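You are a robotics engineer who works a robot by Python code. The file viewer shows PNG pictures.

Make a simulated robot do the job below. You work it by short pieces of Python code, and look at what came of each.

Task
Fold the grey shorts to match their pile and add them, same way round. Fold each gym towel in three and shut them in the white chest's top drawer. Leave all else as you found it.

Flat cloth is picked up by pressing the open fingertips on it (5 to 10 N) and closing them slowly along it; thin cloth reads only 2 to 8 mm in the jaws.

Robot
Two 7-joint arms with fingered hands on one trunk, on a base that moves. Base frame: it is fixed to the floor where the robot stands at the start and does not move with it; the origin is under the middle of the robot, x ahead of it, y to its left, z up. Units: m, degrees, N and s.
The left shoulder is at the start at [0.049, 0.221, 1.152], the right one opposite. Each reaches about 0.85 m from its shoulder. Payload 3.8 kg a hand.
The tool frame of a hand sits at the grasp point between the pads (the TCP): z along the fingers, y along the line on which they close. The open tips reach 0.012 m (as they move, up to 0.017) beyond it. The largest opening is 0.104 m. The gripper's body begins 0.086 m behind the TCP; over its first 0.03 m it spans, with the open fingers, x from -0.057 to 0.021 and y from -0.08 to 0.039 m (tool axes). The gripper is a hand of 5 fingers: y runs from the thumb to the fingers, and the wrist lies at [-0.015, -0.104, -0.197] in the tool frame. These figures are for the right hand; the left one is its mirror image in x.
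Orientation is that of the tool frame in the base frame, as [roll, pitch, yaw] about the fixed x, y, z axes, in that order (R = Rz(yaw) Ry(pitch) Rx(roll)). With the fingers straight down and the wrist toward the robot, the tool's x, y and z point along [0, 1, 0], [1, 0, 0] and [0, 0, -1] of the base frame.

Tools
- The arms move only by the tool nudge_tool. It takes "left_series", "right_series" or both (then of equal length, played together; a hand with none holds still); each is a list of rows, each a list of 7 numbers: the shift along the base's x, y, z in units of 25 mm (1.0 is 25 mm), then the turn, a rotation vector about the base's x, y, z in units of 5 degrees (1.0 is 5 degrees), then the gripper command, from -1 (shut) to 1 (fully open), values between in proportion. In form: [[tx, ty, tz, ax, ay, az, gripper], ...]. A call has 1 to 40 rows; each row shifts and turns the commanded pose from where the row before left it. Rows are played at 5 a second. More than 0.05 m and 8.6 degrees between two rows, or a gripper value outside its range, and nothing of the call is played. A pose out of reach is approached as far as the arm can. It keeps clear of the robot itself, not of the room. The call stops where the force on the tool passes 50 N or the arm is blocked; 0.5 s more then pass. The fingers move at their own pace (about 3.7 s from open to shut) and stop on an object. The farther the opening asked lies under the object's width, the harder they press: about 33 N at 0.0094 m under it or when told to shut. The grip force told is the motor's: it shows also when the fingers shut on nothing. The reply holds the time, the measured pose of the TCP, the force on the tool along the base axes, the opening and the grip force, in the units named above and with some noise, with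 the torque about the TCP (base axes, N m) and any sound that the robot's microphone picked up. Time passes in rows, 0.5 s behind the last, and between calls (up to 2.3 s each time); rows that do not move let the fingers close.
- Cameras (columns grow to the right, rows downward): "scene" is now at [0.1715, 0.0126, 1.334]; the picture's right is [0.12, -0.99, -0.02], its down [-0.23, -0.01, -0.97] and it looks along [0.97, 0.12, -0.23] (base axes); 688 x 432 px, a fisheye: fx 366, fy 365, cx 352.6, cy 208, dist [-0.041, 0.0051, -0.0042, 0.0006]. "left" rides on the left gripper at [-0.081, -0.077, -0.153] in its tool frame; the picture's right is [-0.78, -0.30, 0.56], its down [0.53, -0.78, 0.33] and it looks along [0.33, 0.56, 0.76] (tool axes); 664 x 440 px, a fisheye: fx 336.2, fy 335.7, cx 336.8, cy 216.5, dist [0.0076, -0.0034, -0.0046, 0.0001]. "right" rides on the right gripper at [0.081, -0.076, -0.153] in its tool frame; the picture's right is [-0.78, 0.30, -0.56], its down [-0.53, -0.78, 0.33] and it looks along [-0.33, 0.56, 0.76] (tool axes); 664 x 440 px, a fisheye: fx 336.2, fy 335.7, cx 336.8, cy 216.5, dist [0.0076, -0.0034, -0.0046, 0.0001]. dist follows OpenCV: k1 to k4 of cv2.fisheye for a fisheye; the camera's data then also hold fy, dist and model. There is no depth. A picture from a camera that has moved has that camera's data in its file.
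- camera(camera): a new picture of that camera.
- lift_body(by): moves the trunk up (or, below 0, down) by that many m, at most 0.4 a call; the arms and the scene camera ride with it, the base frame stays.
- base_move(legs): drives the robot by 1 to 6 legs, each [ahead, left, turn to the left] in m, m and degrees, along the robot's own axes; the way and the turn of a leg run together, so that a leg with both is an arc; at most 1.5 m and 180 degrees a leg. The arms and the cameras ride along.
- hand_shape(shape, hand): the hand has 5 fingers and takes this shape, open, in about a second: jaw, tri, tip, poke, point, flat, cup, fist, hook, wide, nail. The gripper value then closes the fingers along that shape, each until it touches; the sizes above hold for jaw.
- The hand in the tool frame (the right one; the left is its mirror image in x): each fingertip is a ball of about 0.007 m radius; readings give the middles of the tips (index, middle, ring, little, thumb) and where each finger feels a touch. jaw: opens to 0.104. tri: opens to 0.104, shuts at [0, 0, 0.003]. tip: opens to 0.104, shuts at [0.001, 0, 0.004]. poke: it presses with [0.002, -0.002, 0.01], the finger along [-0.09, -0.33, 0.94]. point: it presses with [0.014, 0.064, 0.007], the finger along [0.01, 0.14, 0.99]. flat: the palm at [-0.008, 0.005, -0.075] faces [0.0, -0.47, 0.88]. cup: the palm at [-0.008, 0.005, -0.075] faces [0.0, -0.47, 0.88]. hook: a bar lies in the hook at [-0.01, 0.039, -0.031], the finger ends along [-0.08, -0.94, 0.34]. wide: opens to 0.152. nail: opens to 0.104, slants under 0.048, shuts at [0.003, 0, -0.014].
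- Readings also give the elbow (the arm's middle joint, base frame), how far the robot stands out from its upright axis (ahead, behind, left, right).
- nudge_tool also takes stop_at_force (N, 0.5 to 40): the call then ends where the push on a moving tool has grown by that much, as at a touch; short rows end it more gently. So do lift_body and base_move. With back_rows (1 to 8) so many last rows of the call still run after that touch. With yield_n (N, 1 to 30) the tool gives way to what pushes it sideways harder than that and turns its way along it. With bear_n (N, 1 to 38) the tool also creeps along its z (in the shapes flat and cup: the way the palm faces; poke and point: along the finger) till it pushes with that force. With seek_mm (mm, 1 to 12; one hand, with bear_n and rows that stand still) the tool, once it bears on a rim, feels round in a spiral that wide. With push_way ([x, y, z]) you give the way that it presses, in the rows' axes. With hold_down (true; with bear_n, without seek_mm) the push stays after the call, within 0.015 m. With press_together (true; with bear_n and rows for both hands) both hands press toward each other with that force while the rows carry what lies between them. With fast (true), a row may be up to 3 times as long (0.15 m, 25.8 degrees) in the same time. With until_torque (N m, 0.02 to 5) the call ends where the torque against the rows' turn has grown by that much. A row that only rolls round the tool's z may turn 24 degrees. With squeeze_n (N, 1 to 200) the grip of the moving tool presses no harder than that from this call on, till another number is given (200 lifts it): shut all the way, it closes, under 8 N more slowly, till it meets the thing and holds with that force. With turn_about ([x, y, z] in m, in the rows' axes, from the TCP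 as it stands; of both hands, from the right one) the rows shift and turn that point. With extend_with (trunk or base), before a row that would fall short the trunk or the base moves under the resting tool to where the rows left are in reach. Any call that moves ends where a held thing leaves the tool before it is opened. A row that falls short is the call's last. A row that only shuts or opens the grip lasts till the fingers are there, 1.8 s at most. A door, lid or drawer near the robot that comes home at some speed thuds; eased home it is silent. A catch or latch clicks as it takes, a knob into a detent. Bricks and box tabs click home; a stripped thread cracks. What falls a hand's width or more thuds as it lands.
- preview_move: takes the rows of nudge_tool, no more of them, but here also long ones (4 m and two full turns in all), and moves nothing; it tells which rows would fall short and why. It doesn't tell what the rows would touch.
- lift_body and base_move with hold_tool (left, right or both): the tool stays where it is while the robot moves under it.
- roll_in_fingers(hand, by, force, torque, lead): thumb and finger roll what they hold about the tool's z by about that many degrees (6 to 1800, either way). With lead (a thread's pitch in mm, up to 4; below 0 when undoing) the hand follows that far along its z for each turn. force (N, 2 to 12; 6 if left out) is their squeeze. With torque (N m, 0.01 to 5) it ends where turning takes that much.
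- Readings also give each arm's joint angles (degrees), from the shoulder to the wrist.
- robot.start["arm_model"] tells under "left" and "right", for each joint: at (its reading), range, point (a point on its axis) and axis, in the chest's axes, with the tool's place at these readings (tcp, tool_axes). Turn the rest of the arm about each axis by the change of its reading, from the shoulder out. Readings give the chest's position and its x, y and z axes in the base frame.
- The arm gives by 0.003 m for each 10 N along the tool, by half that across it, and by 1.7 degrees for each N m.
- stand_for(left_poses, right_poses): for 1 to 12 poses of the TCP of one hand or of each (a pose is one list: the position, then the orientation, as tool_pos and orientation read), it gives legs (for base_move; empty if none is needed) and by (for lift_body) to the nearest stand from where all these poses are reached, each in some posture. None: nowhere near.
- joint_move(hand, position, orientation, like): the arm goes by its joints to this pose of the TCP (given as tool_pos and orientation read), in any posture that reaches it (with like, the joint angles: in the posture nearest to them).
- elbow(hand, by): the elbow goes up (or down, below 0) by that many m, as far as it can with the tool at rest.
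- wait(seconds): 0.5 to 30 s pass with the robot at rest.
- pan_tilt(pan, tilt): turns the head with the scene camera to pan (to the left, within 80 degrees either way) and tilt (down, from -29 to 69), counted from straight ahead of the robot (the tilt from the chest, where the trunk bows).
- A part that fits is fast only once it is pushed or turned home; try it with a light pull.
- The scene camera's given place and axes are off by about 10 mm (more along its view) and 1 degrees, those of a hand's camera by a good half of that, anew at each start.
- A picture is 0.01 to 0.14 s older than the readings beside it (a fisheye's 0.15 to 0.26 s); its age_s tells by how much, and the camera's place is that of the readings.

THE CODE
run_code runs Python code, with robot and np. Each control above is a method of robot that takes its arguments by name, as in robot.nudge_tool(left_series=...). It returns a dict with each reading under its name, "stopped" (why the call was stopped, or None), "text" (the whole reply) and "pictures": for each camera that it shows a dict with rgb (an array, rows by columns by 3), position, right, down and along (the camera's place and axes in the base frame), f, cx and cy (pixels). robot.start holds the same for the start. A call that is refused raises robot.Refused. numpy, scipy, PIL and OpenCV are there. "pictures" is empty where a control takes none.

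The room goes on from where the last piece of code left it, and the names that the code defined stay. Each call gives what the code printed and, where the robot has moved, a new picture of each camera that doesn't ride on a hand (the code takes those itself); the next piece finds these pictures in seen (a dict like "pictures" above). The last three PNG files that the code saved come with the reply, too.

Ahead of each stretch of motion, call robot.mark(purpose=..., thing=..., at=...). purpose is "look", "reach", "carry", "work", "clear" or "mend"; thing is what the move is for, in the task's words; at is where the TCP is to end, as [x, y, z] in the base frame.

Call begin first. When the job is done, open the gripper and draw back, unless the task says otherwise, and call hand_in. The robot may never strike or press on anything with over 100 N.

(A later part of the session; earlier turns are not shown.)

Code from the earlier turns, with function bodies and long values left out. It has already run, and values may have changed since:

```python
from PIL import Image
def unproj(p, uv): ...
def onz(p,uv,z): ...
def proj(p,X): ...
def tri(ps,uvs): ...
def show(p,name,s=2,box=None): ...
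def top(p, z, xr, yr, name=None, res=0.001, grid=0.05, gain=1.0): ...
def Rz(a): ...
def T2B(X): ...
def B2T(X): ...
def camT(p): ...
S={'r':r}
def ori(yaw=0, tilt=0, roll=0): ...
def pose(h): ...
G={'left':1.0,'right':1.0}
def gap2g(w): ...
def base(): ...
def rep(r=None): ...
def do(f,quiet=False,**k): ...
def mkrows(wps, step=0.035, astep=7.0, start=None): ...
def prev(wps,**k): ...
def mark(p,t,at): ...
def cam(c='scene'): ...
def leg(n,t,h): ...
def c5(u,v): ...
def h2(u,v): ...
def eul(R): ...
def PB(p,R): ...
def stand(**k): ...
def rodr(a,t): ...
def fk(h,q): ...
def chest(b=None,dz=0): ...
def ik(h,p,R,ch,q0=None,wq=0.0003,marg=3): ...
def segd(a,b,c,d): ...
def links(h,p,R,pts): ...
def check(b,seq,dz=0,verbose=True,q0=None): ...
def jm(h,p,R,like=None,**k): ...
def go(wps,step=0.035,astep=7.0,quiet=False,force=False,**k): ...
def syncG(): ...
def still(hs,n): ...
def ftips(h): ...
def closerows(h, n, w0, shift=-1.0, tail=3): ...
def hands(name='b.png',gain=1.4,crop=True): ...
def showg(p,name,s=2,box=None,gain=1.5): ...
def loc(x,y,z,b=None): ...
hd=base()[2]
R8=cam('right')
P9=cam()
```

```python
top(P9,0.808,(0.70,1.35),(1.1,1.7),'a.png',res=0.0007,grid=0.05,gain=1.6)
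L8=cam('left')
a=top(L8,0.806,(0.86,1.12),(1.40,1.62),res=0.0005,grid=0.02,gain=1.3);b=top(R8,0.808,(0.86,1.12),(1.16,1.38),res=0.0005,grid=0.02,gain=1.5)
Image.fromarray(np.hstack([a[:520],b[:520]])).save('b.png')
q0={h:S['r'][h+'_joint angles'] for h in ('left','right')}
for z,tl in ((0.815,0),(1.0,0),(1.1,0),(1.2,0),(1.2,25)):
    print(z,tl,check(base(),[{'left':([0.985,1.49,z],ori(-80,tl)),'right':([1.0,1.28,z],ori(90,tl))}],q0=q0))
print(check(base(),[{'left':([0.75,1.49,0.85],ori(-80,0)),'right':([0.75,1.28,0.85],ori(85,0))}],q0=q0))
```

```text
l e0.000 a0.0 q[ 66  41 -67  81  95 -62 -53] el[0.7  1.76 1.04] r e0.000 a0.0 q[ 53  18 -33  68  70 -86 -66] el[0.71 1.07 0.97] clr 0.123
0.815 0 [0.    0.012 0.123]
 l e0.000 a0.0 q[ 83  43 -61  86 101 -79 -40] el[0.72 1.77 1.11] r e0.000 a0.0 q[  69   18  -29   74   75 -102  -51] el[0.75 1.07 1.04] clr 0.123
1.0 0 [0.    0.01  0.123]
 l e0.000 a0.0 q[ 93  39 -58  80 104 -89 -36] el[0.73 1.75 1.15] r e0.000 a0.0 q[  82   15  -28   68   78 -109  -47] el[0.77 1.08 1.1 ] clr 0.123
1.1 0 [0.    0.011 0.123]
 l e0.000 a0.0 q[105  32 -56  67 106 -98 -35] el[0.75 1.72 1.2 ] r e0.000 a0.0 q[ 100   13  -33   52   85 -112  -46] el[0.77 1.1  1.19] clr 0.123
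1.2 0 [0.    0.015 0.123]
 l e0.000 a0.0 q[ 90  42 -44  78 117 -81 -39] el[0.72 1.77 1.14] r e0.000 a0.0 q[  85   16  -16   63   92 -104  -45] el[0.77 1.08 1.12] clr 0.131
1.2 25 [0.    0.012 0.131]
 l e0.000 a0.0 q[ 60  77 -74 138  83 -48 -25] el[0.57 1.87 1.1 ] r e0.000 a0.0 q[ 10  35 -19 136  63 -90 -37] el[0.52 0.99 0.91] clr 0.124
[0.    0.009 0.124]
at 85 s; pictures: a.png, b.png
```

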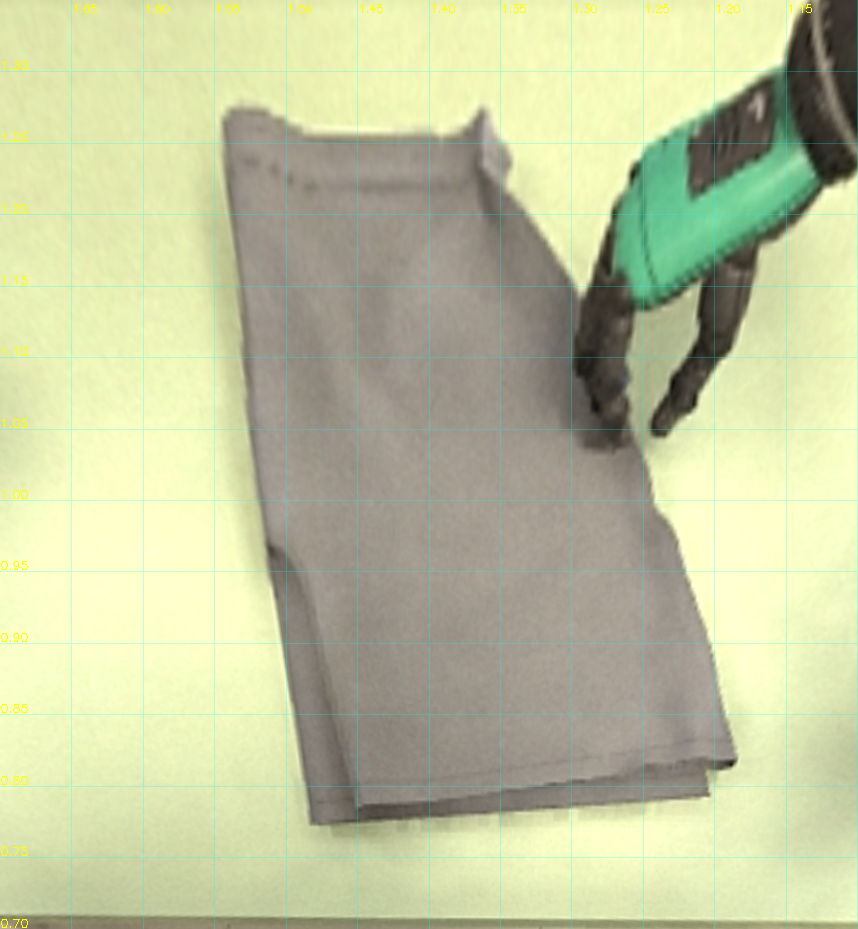

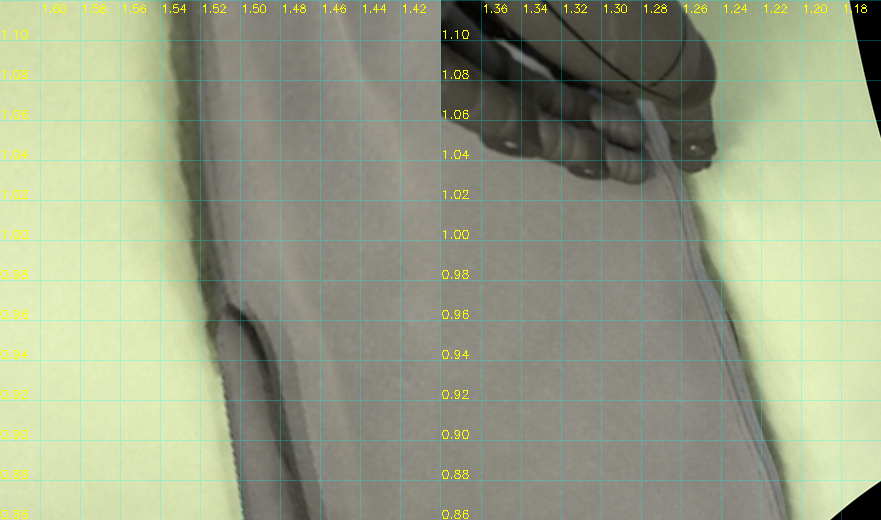

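```python
mark('reach','grey shorts',[0.995,1.27,0.82])
go({'left':[([0.95,1.58,0.91],ori(-55,3),gap2g(0.055)),([0.98,1.499,0.85],ori(-83,6),gap2g(0.055),4),([0.98,1.499,0.818],None,None,3)],
    'right':[([1.02,1.255,0.865],ori(92,3),gap2g(0.04)),([0.995,1.269,0.855],ori(94,6),gap2g(0.055)),([0.995,1.269,0.826],None,None)]},quiet=True)
r=do('nudge_tool',**still(['left','right'],7),bear_n=7)
print(ftips('left'),ftips('right'))
L8,R8=hands()
```

```text
t 89.2 stopped None base [ 0.442  1.369 -0.7  ] out [0.63, 0.39, 0.48, 0.38] chest [0.447 1.369 1.159]
  left [0.98  1.497 0.808] y [ 0.13 -0.99  0.1 ] z [ 0.01 -0.1  -0.99] F [0.  1.  7.3] gap 0.0545 gf 0.0 el [0.688 1.77  1.035] q [ 64  43 -66  79 104 -60 -63]
  right [0.994 1.27  0.819] y [-0.07  0.99  0.1 ] z [-0.    0.1  -0.99] F [ 0.6 -1.1  8. ] gap 0.0548 gf 0.0 el [0.7   1.067 0.97 ] q [ 52  19 -30  66  75 -89 -74]
   left_touch: [-, -, -, -, [-0.004, -0.0404, 0.0107]] | right_touch: [-, -, -, -, [0.0041, -0.0404, 0.012]] | left joints allow a turn about the tool's z of: [110.0, -220.0] | right joints allow a turn about the tool's z of: [180.0, -50.0]
[[0.978 1.462 0.807]
 [0.995 1.465 0.807]
 [1.012 1.467 0.811]
 [1.027 1.467 0.823]
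 [0.976 1.533 0.802]] [[0.986 1.305 0.818]
 [1.003 1.305 0.818]
 [1.02  1.307 0.822]
 [1.034 1.309 0.835]
 [0.997 1.235 0.812]]
at 89 s; pictures: scene, b.png
```

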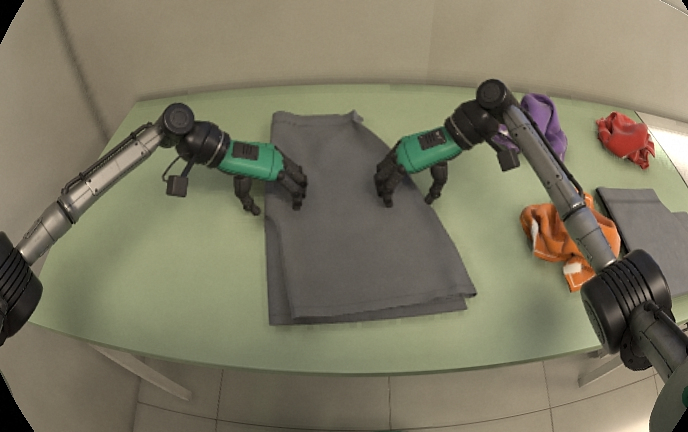

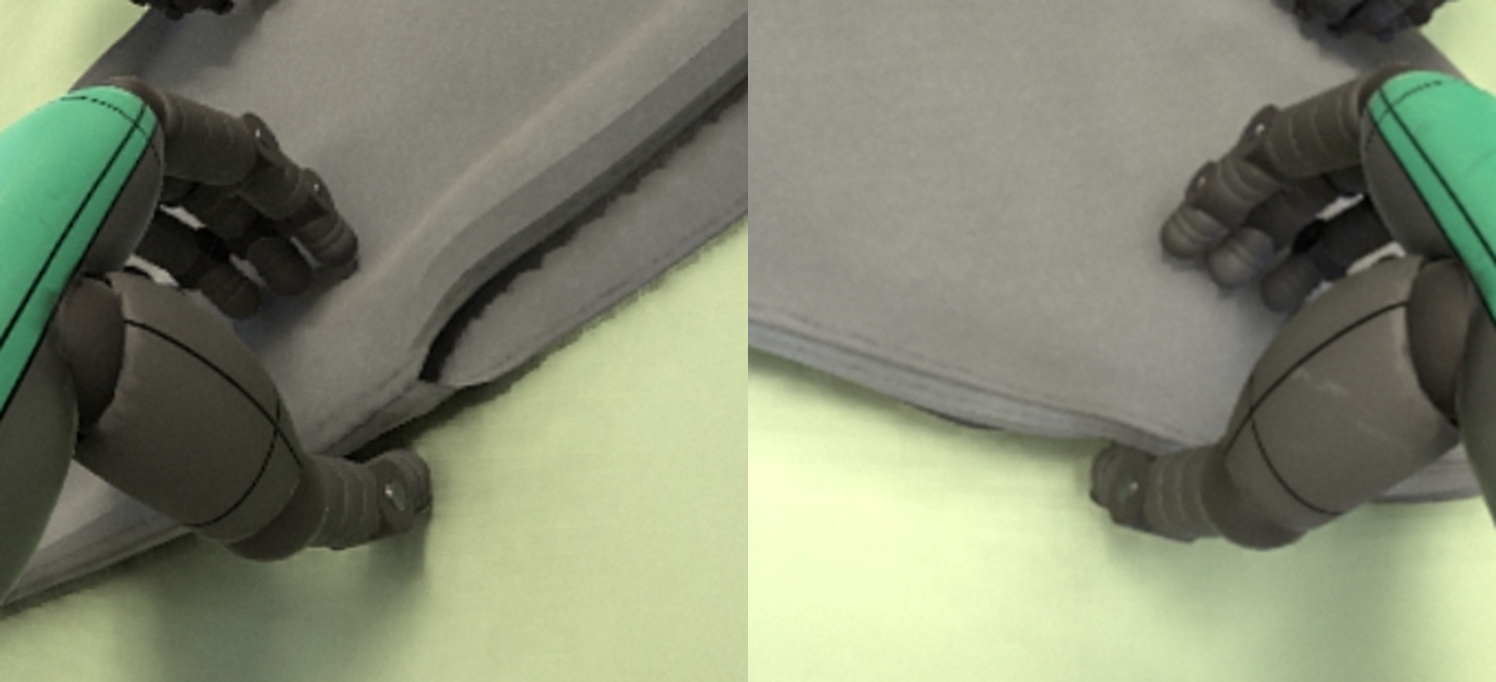

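```python
def closerows(h,w0,shift,tail=4):
    p,R=pose(h); y=R[:,1].copy(); y[2]=0; y/=np.linalg.norm(y)
    n=max(2,int(round((w0-0.004)/0.0056)))
    d=T2B(y*shift*(w0-0.004)/2/n)/0.025
    return [[float(d[0]),float(d[1]),0,0,0,0,-1.0]]*n+[[0,0,0,0,0,0,-1.0]]*tail
mark('work','grey shorts',[0.993,1.29,0.82])
r=do('nudge_tool',left_series=closerows('left',0.055,0.8),right_series=closerows('right',0.055,0.8),bear_n=7)
G['left']=G['right']=-1.0
print(r['left_fingertips'],r['right_fingertips'])
L8,R8=hands()
```

```text
t 92.3 stopped None base [ 0.442  1.369 -0.7  ] out [0.63, 0.39, 0.47, 0.36] chest [0.447 1.369 1.159]
  left [0.984 1.476 0.809] y [ 0.12 -0.99  0.11] z [ 0.02 -0.11 -0.99] F [ 0.8 -1.4  7.5] gap 0.0 gf 33.1 el [0.695 1.759 1.032] q [ 64  41 -66  78 103 -60 -61]
  right [0.994 1.292 0.819] y [-0.07  0.99  0.11] z [-0.    0.11 -0.99] F [2.  1.6 7.5] gap 0.0 gf 33.1 el [0.703 1.077 0.968] q [ 52  17 -30  66  74 -87 -72]
   left joints allow a turn about the tool's z of: [110.0, -220.0] | right joints allow a turn about the tool's z of: [180.0, -40.0]
[[-0.0044, 0.0033, 0.0042], [0.0115, 0.0031, 0.0044], [0.0273, 0.0001, 0.0005], [0.0419, 0.0023, -0.0115], [0.0005, -0.0138, 0.0024]] [[0.0073, 0.0031, 0.0041], [-0.0115, 0.0047, 0.0053], [-0.0275, 0.002, 0.0011], [-0.0429, 0.002, -0.0119], [-0.002, -0.0125, 0.0016]]
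at 93 s; pictures: scene, b.png
```

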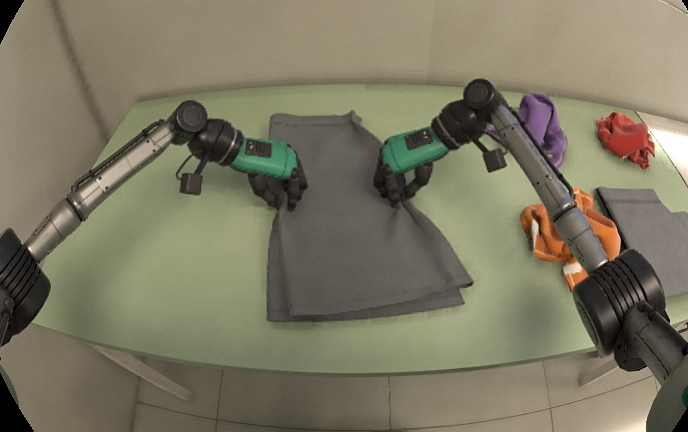

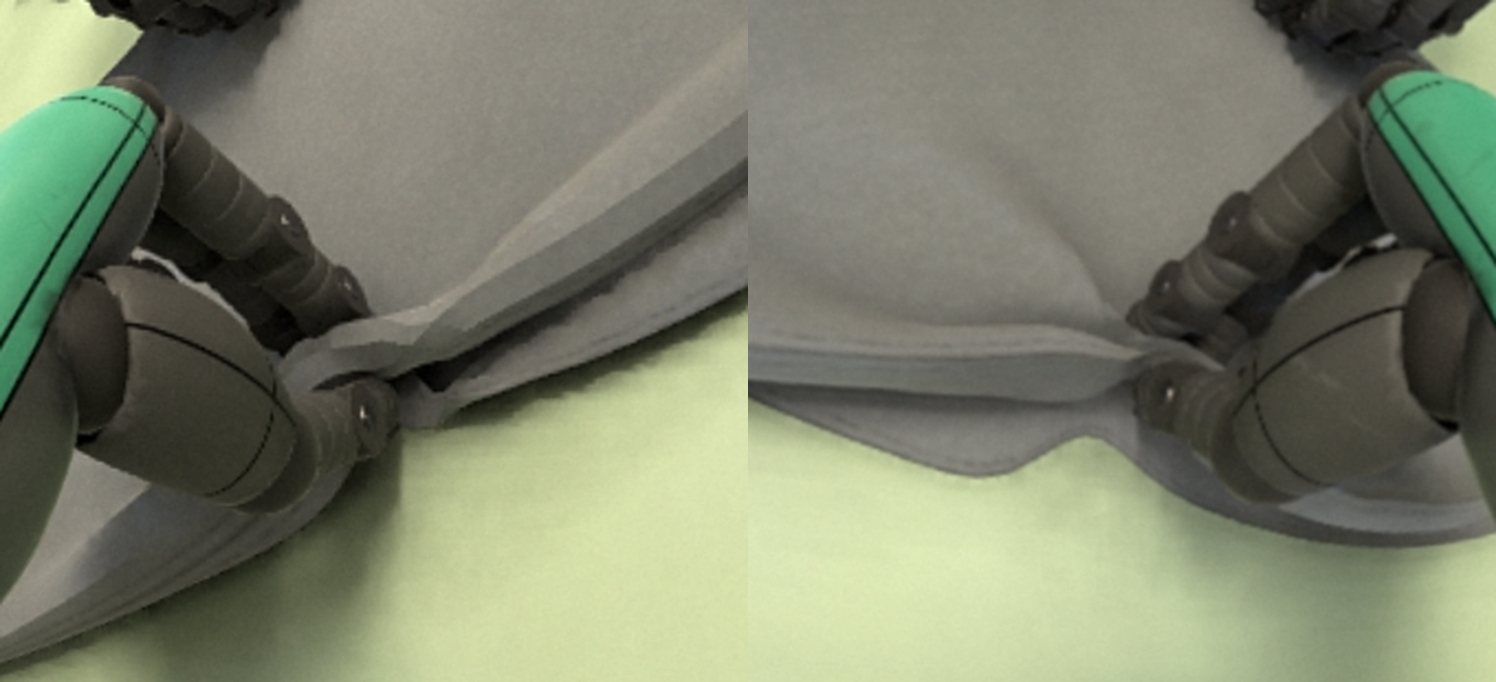

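```python
mark('carry','grey shorts',[0.75,0.64,0.86])
go({'left':[([0.984,1.476,0.865],None,-1,4)],'right':[([0.994,1.292,0.875],None,-1)]})
L8,R8=hands()
P9=cam(); showg(P9,'a.png',3,(150,40,560,400),1.5)
```

```text
t 93.9 stopped None base [ 0.442  1.369 -0.7  ] out [0.63, 0.39, 0.48, 0.37] chest [0.448 1.369 1.158]
  left [0.984 1.477 0.86 ] y [ 0.12 -0.99  0.11] z [ 0.01 -0.11 -0.99] F [ 0.4 -3.  -0.8] gap 0.0 gf 32.5 el [0.697 1.768 1.048] q [ 68  43 -64  83 103 -64 -56]
  right [0.993 1.291 0.869] y [-0.07  0.99  0.11] z [-0.    0.11 -0.99] F [ 0.   2.5 -1. ] gap 0.0 gf 33.2 el [0.71  1.071 0.979] q [ 55  18 -29  71  75 -92 -66]
   left joints allow a turn about the tool's z of: [120.0, -210.0] | right joints allow a turn about the tool's z of: [160.0, -60.0]
at 94 s; pictures: scene, b.png, a.png
```

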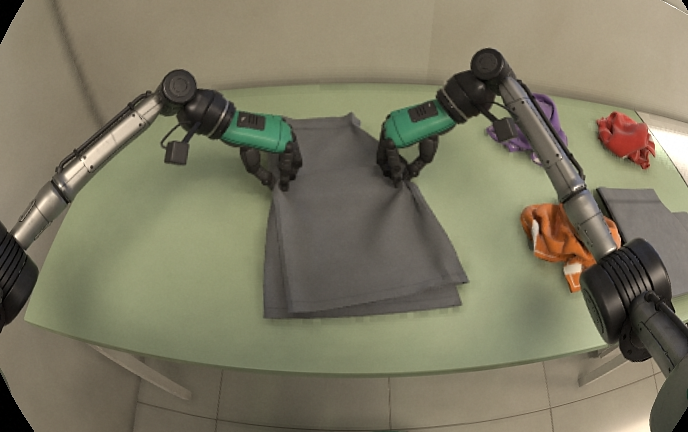

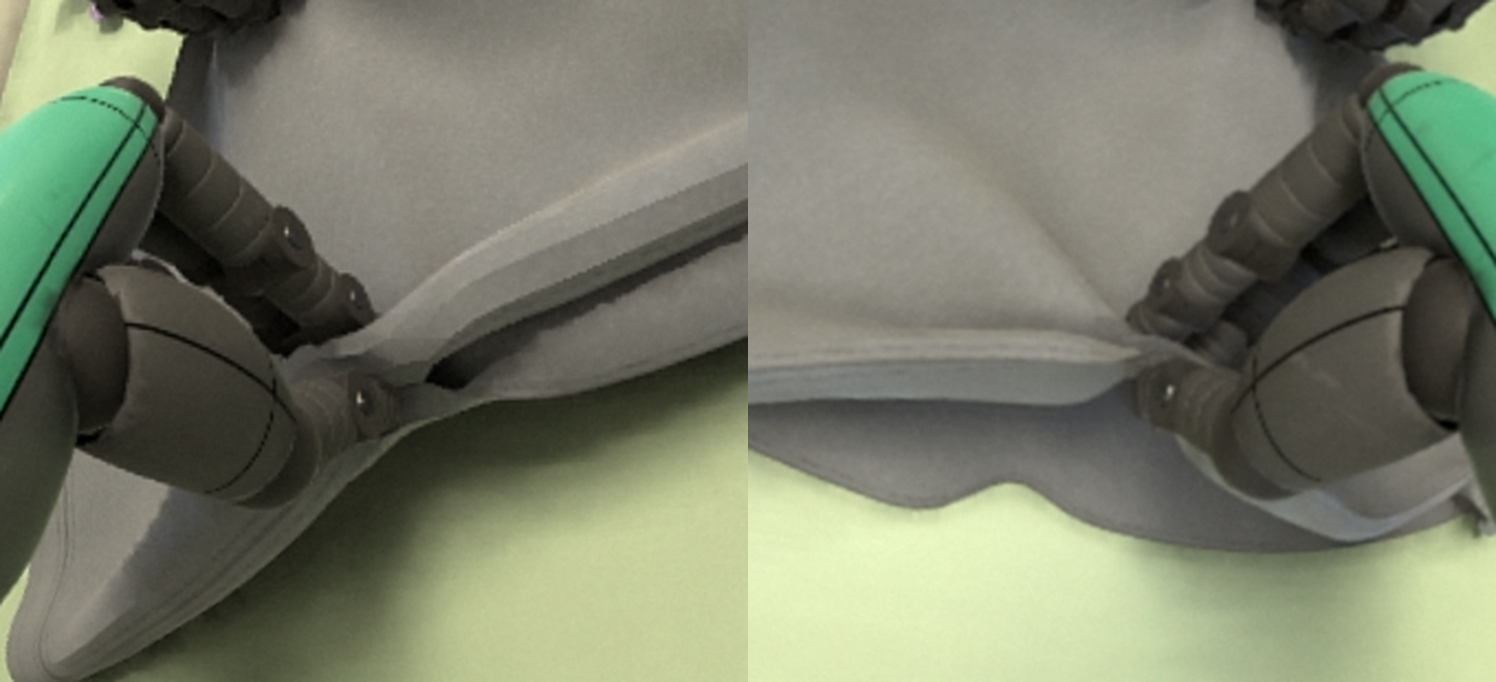

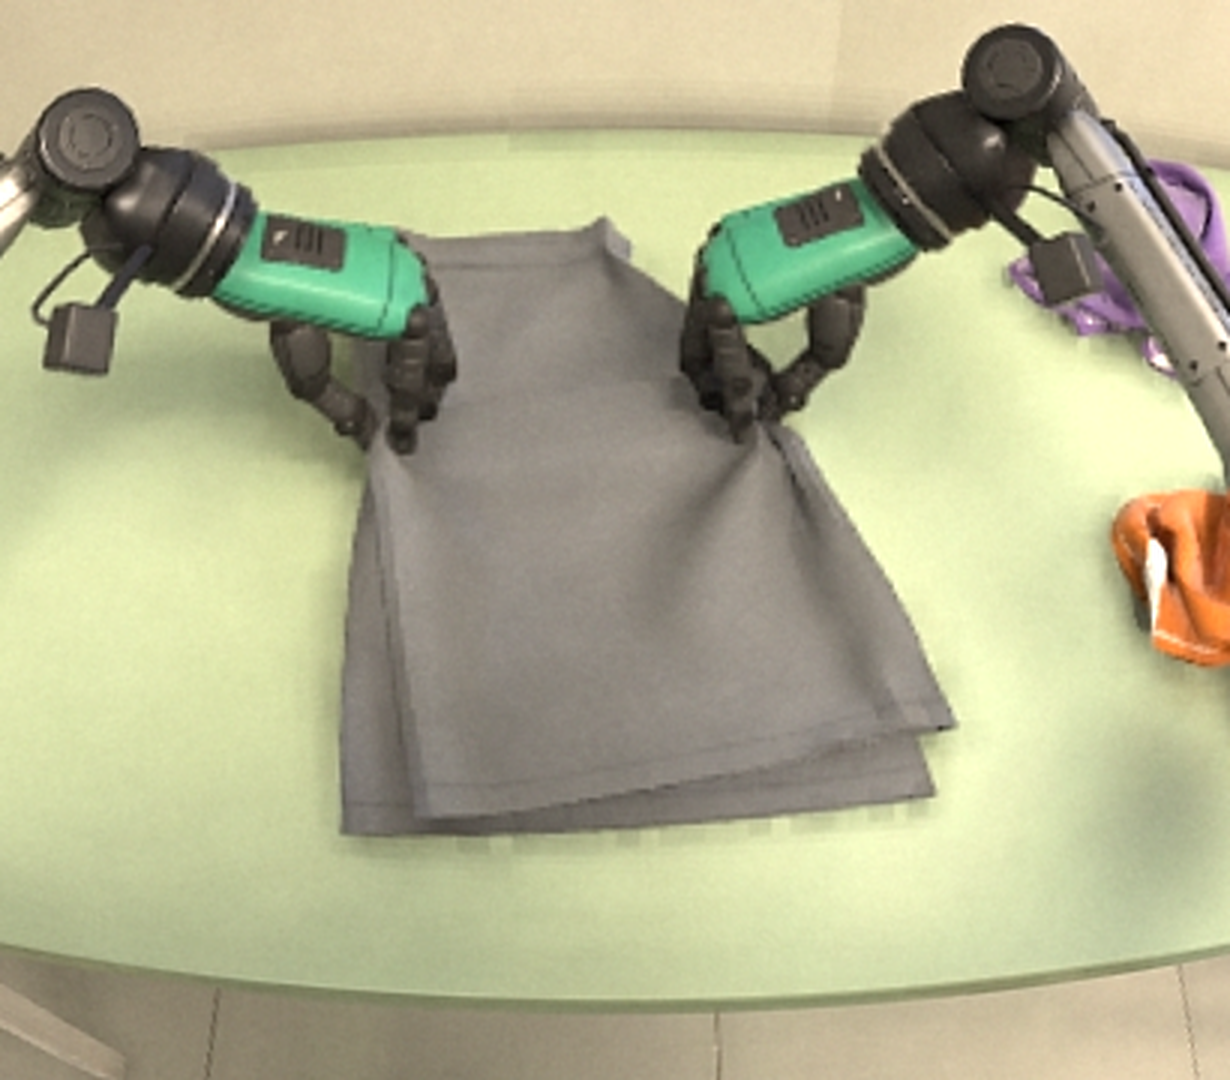

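```python
mark('mend','grey shorts',[0.99,1.28,0.82])
go({'right':[([0.994,1.29,0.84],None,-1,3),([0.994,1.275,0.835],None,gap2g(0.04),6),([0.992,1.25,0.88],ori(80,3),gap2g(0.06),4),([0.99,1.265,0.89],ori(12,0),gap2g(0.095))]})
L8,R8=hands(crop=False)
P9=cam(); showg(P9,'a.png',3,(150,40,560,400),1.5)
top(R8,0.808,(0.85,1.15),(1.15,1.45),'c.png',res=0.0005,grid=0.02,gain=1.5)
```

```text
t 99.1 stopped None base [ 0.442  1.369 -0.7  ] out [0.63, 0.39, 0.48, 0.38] chest [0.448 1.369 1.158]
  left [0.984 1.477 0.86 ] y [ 0.13 -0.99  0.11] z [ 0.01 -0.11 -0.99] F [ 0.3 -0.8 -0.7] gap 0.0 gf 32.9 el [0.698 1.768 1.049] q [ 68  43 -64  83 103 -64 -56]
  right [0.989 1.265 0.891] y [0.98 0.2  0.  ] z [ 0.  0. -1.] F [ 0.5 -0.1 -0.5] gap 0.0941 gf 0.1 el [0.655 1.057 0.931] q [ 40  21 -29 107  22 -89  23]
   right joints allow a turn about the tool's z of: [60.0, -150.0]
at 99 s; pictures: scene, b.png, a.png, c.png
```

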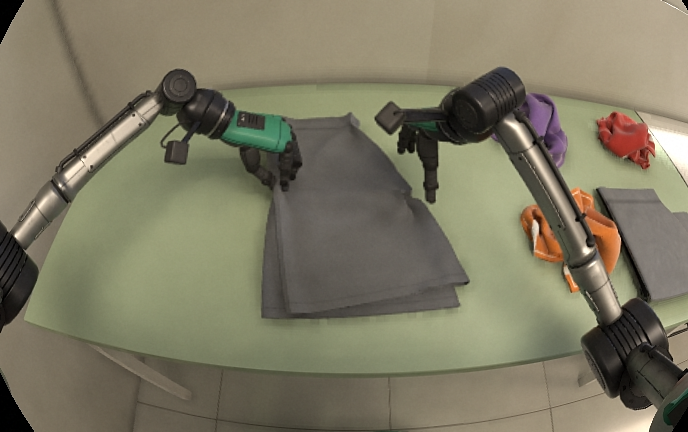

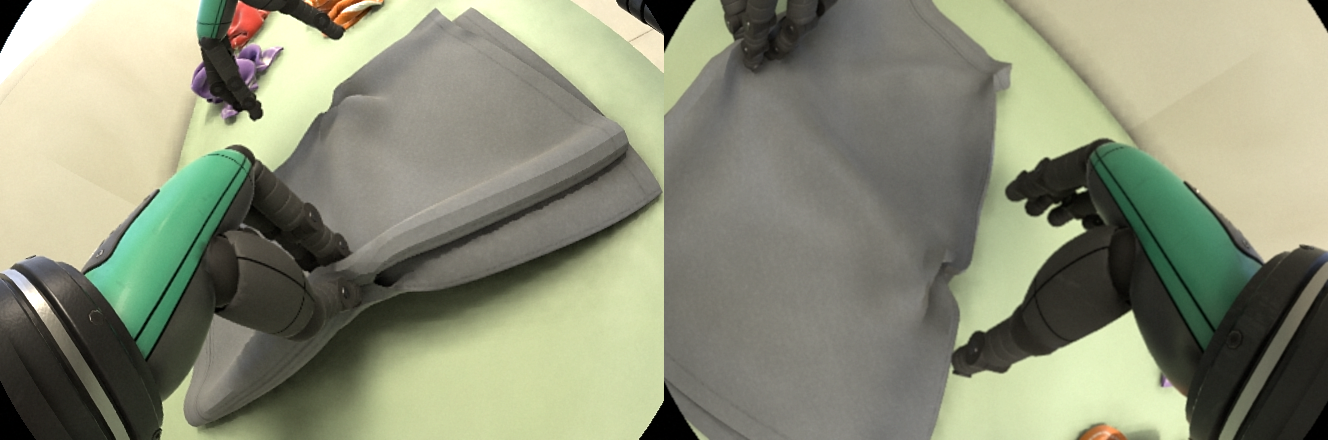

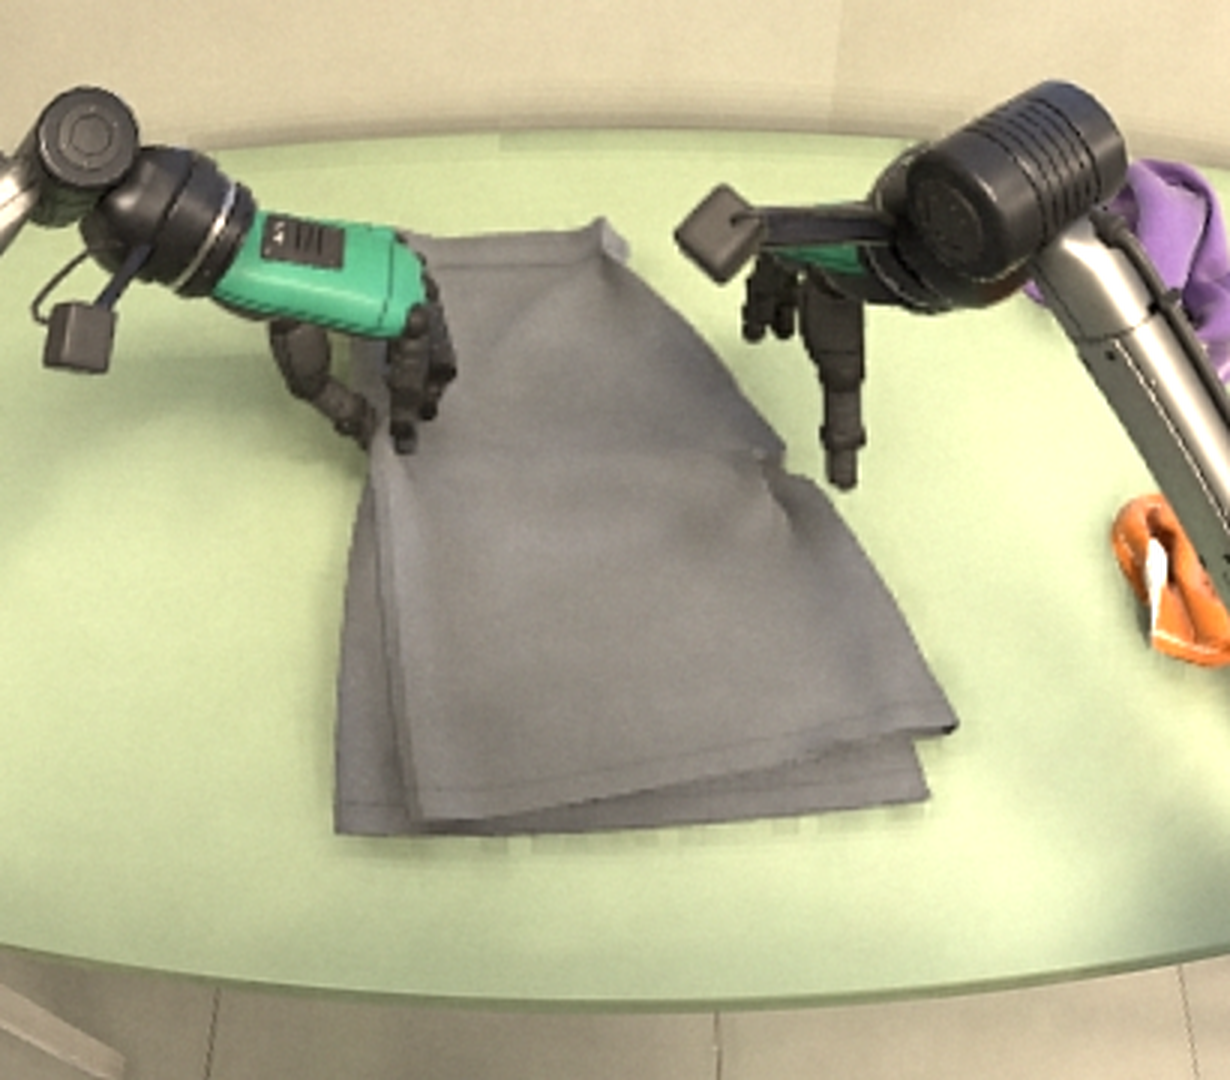

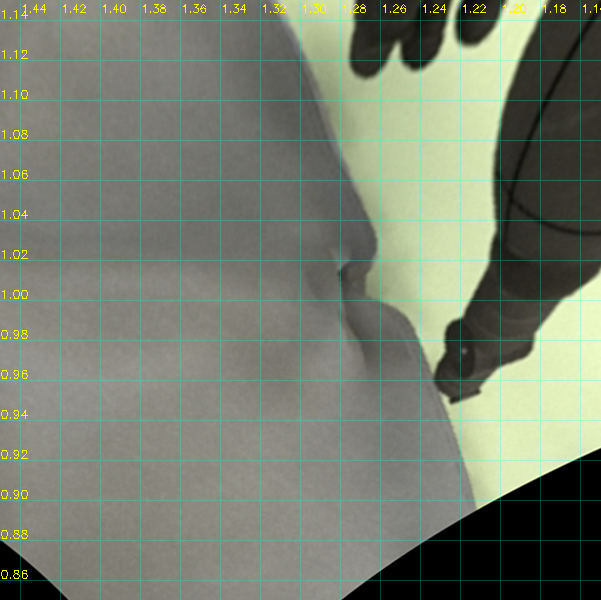

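```python
go({'right':[([0.993,1.297,0.85],ori(12,0),gap2g(0.095),2),([0.993,1.297,0.826],None,None,3)]},quiet=True)
r=do('nudge_tool',**still(['right'],6),bear_n=9)
def slowclose(h,w0,n,shift=0.0,tail=3):
    p,R=pose(h); y=R[:,1].copy(); y[2]=0; y/=np.linalg.norm(y)
    d=T2B(y*shift*(w0-0.004)/2/n)/0.025
    return [[float(d[0]),float(d[1]),0,0,0,0,gap2g(w0*(1-(i+1)/n))] for i in range(n)]+[[0,0,0,0,0,0,-1.0]]*tail
r=do('nudge_tool',right_series=slowclose('right',0.095,24),bear_n=9)
print(r['right_fingertips'])
L8,R8=hands(crop=False)
P9=cam(); showg(P9,'a.png',3,(150,40,560,400),1.5)
```

```text
t 101.9 stopped None base [ 0.442  1.369 -0.7  ] out [0.63, 0.39, 0.48, 0.37] chest [0.447 1.369 1.158]
  left [0.983 1.477 0.86 ] y [ 0.13 -0.99  0.11] z [ 0.01 -0.11 -0.99] F [ 0.4 -0.8 -0.9] gap 0.0 gf 32.9 el [0.698 1.768 1.049] q [ 68  43 -64  82 103 -64 -56]
  right [0.994 1.297 0.818] y [0.98 0.21 0.01] z [ 0.01  0.01 -1.  ] F [-0.4 -1.1  9.7] gap 0.0931 gf 0.1 el [0.64  1.075 0.914] q [ 36  18 -35 100  15 -78  26]
   right joints allow a turn about the tool's z of: [100.0, -130.0]
t 111.5 stopped None base [ 0.442  1.369 -0.7  ] out [0.61, 0.39, 0.48, 0.36] chest [0.447 1.369 1.158]
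  left [0.983 1.477 0.86 ] y [ 0.12 -0.99  0.11] z [ 0.01 -0.11 -0.99] F [-0.1 -1.  -0.7] gap 0.0 gf 32.6 el [0.697 1.768 1.049] q [ 68  43 -64  83 103 -64 -56]
  right [0.993 1.298 0.817] y [0.98 0.21 0.01] z [ 0.    0.01 -1.  ] F [-0.1  2.5  9.3] gap 0.0145 gf 33.0 el [0.64  1.075 0.914] q [ 36  18 -35 100  16 -78  25]
   right joints allow a turn about the tool's z of: [100.0, -130.0]
[[0.0005, 0.0155, 0.0029], [-0.0122, 0.0142, 0.002], [-0.028, 0.012, 0.0013], [-0.0417, 0.0136, -0.0116], [0.0004, -0.0047, -0.0014]]
at 112 s; pictures: scene, b.png, a.png
```

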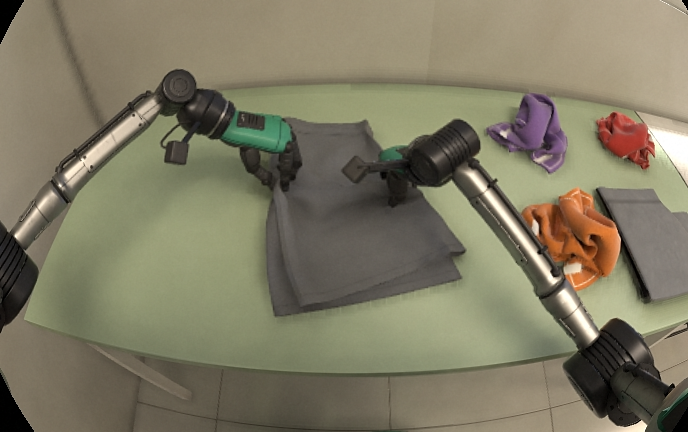

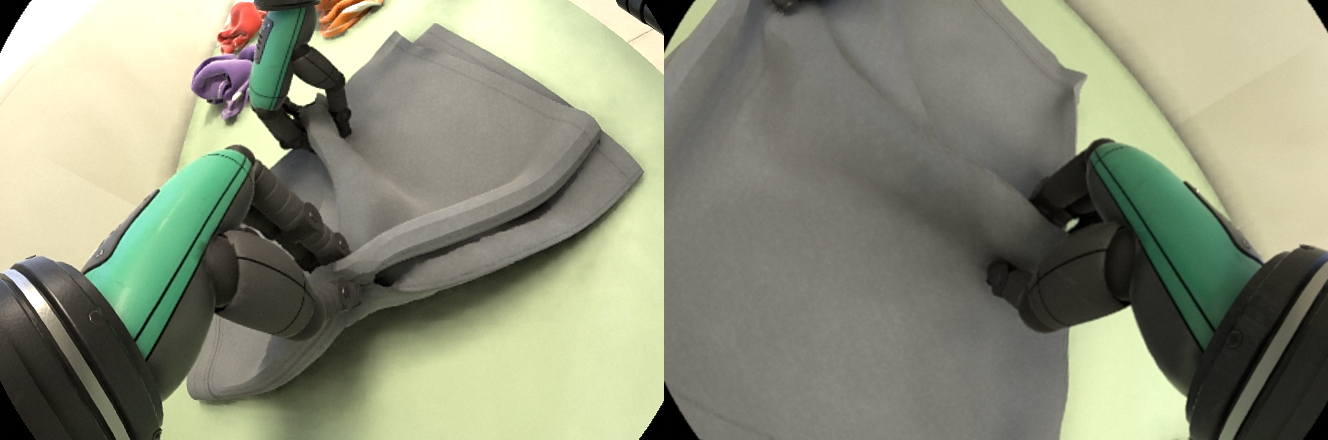

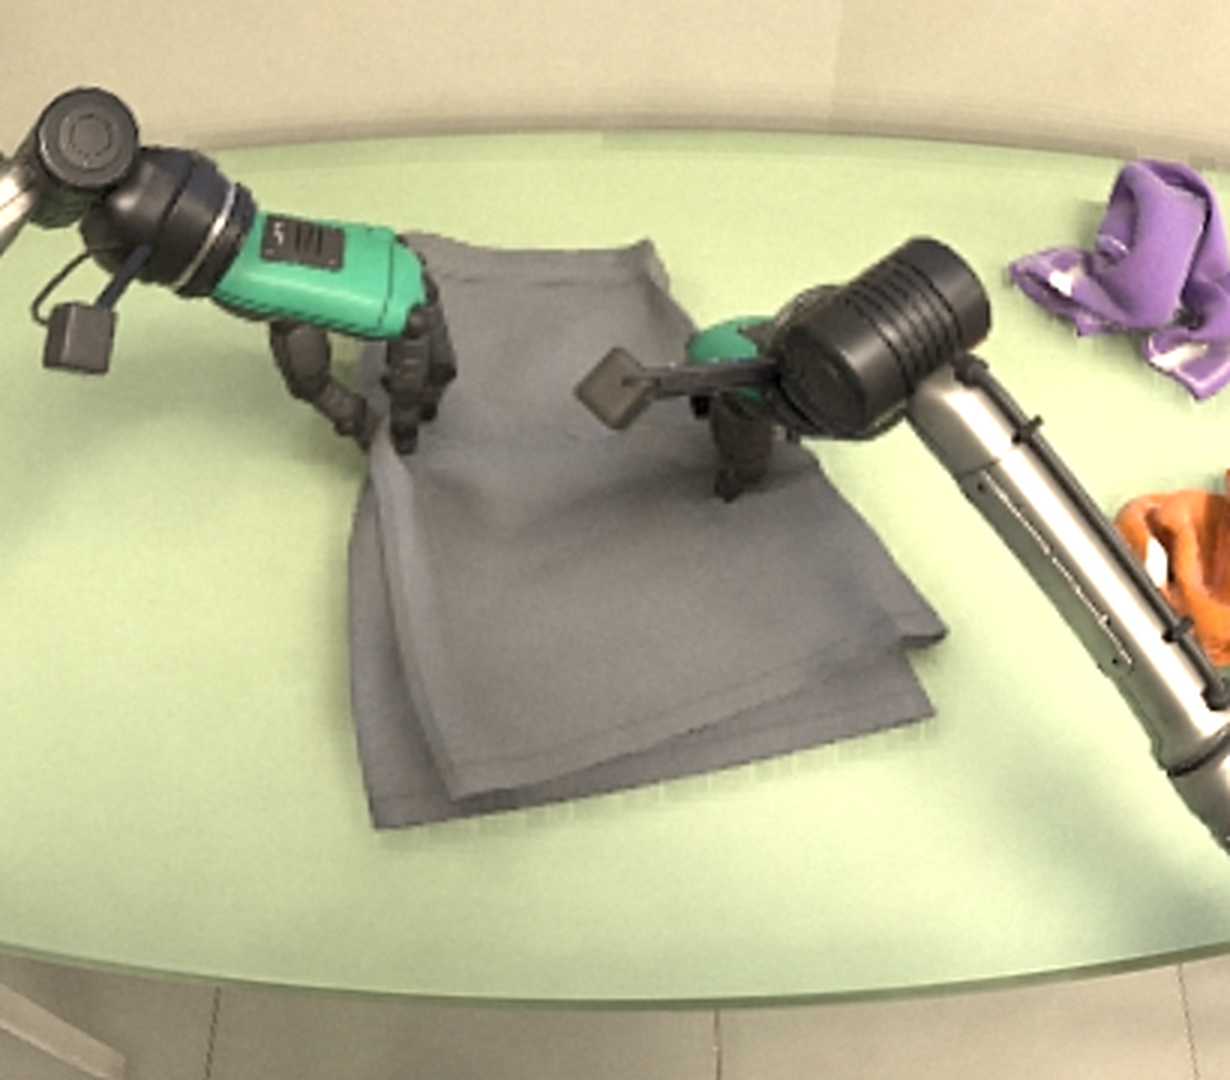

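```python
G['right']=-1.0
mark('carry','grey shorts',[0.76,0.64,0.86])
go({'left':[([0.984,1.477,0.90],None,-1,3),([0.975,1.477,1.02],None,-1,6)],'right':[([0.992,1.295,0.875],None,-1),([0.98,1.293,0.995],None,-1)]})
L8,R8=hands(crop=False)
P9=cam(); showg(P9,'a.png',3,(150,0,560,360),1.5)
```

```text
t 113.8 stopped None base [ 0.442  1.369 -0.7  ] out [0.6, 0.39, 0.48, 0.35] chest [0.448 1.369 1.158]
  left [0.975 1.477 1.02 ] y [ 0.12 -0.99  0.11] z [ 0.01 -0.11 -0.99] F [ 0.6 -2.1 -1.6] gap 0.0 gf 33.3 el [0.712 1.775 1.106] q [ 82  44 -59  88 107 -77 -43]
  right [0.98  1.292 0.99 ] y [ 0.98  0.21 -0.  ] z [-0.    0.01 -1.  ] F [ 0.1  1.5 -1.2] gap 0.0109 gf 33.5 el [0.703 1.089 0.965] q [  52   14  -28  109   24 -104   25]
   left joints allow a turn about the tool's z of: [110.0, -230.0] | right joints allow a turn about the tool's z of: [30.0, -140.0]
at 114 s; pictures: scene, b.png, a.png
```

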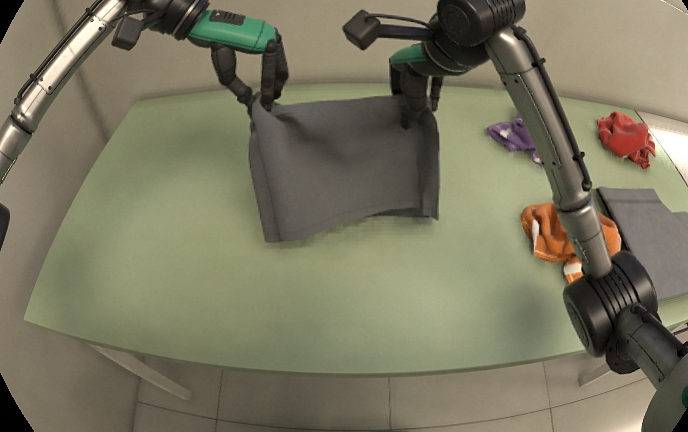

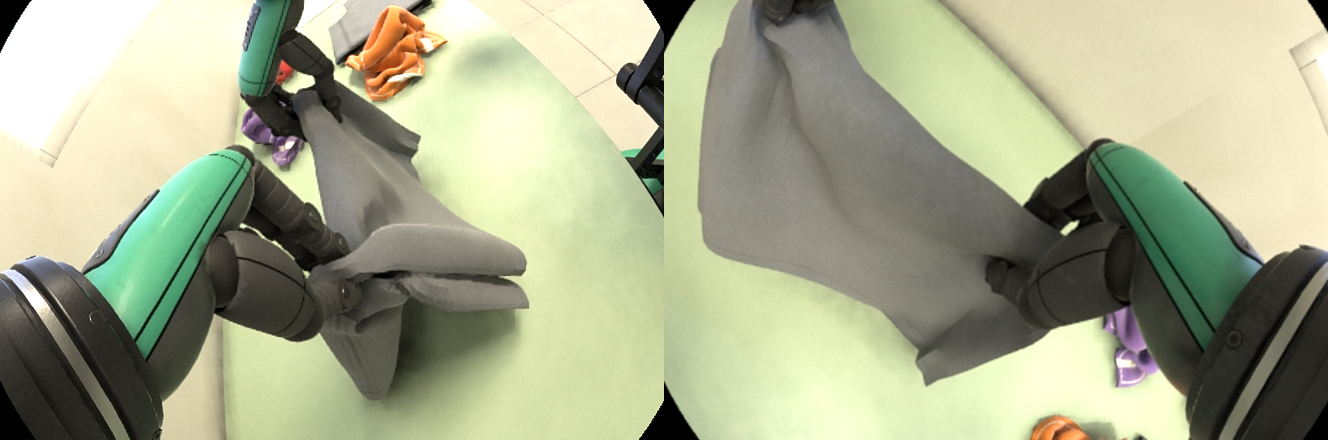

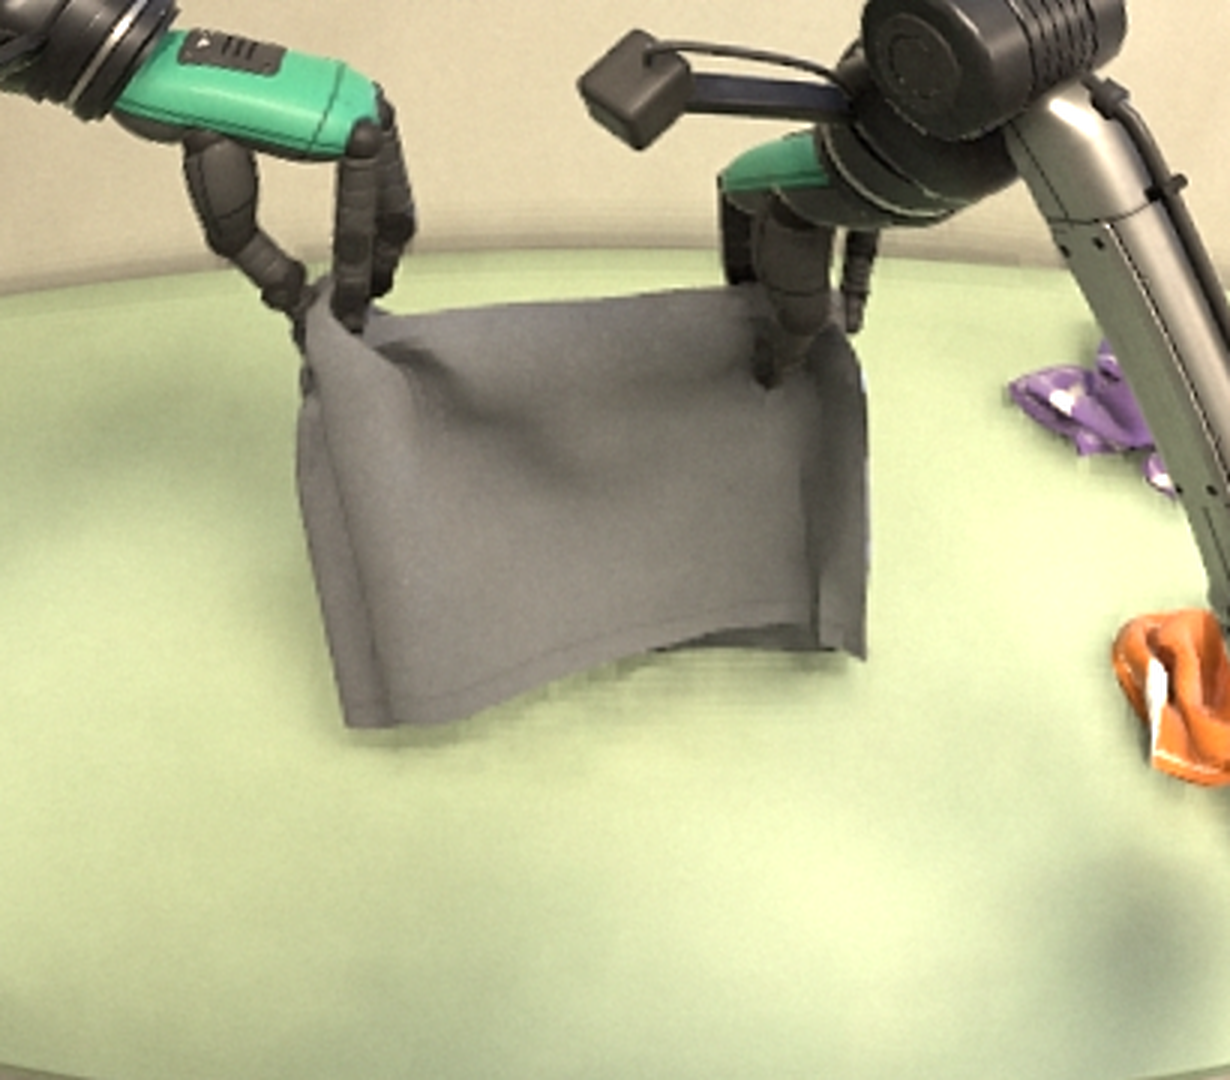

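```python
do('lift_body',by=0.19)
b=base()
do('base_move',legs=[leg(0.44,b[1]-0.655,0)])
L8,R8=hands(crop=False)
P9=cam(); showg(P9,'a.png',2,None,1.3)
top(P9,0.83,(0.65,1.2),(0.4,1.1),'c.png',res=0.0007,grid=0.05,gain=1.4)
```

```text
t 118.4 stopped None base [ 0.442  1.369 -0.7  ] out [0.6, 0.39, 0.42, 0.35] chest [0.411 1.369 1.35 ]
  left [0.976 1.477 1.208] y [ 0.12 -0.99  0.1 ] z [ 0.01 -0.1  -0.99] F [ 0.1 -1.9 -1.8] gap 0.0 gf 33.2 el [0.7   1.714 1.253] q [ 64  29 -36  76  88 -91 -47]
  right [0.981 1.292 1.178] y [ 0.98  0.21 -0.01] z [-0.01 -0.   -1.  ] F [-0.1  1.7 -1.2] gap 0.0109 gf 32.7 el [0.676 1.103 1.17 ] q [  47   11  -27   99   22 -100   20]
t 122.9 stopped None base [0.439 0.688 0.5  ] out [0.6, 0.39, 0.42, 0.34] chest [0.414 0.687 1.35 ]
  left [0.978 0.803 1.209] y [ 0.13 -0.98  0.11] z [ 0.01 -0.11 -0.99] F [ 0.2 -1.5 -1.6] gap 0.0 gf 32.7 el [0.697 1.034 1.253] q [ 64  29 -36  76  88 -91 -47]
  right [0.984 0.618 1.18 ] y [ 0.97  0.23 -0.01] z [-0.01  0.   -1.  ] F [ 0.2  1.6 -1. ] gap 0.0109 gf 32.6 el [0.683 0.423 1.17 ] q [  47   11  -27   99   22 -100   20]
at 123 s; pictures: scene, b.png, a.png, c.png
```

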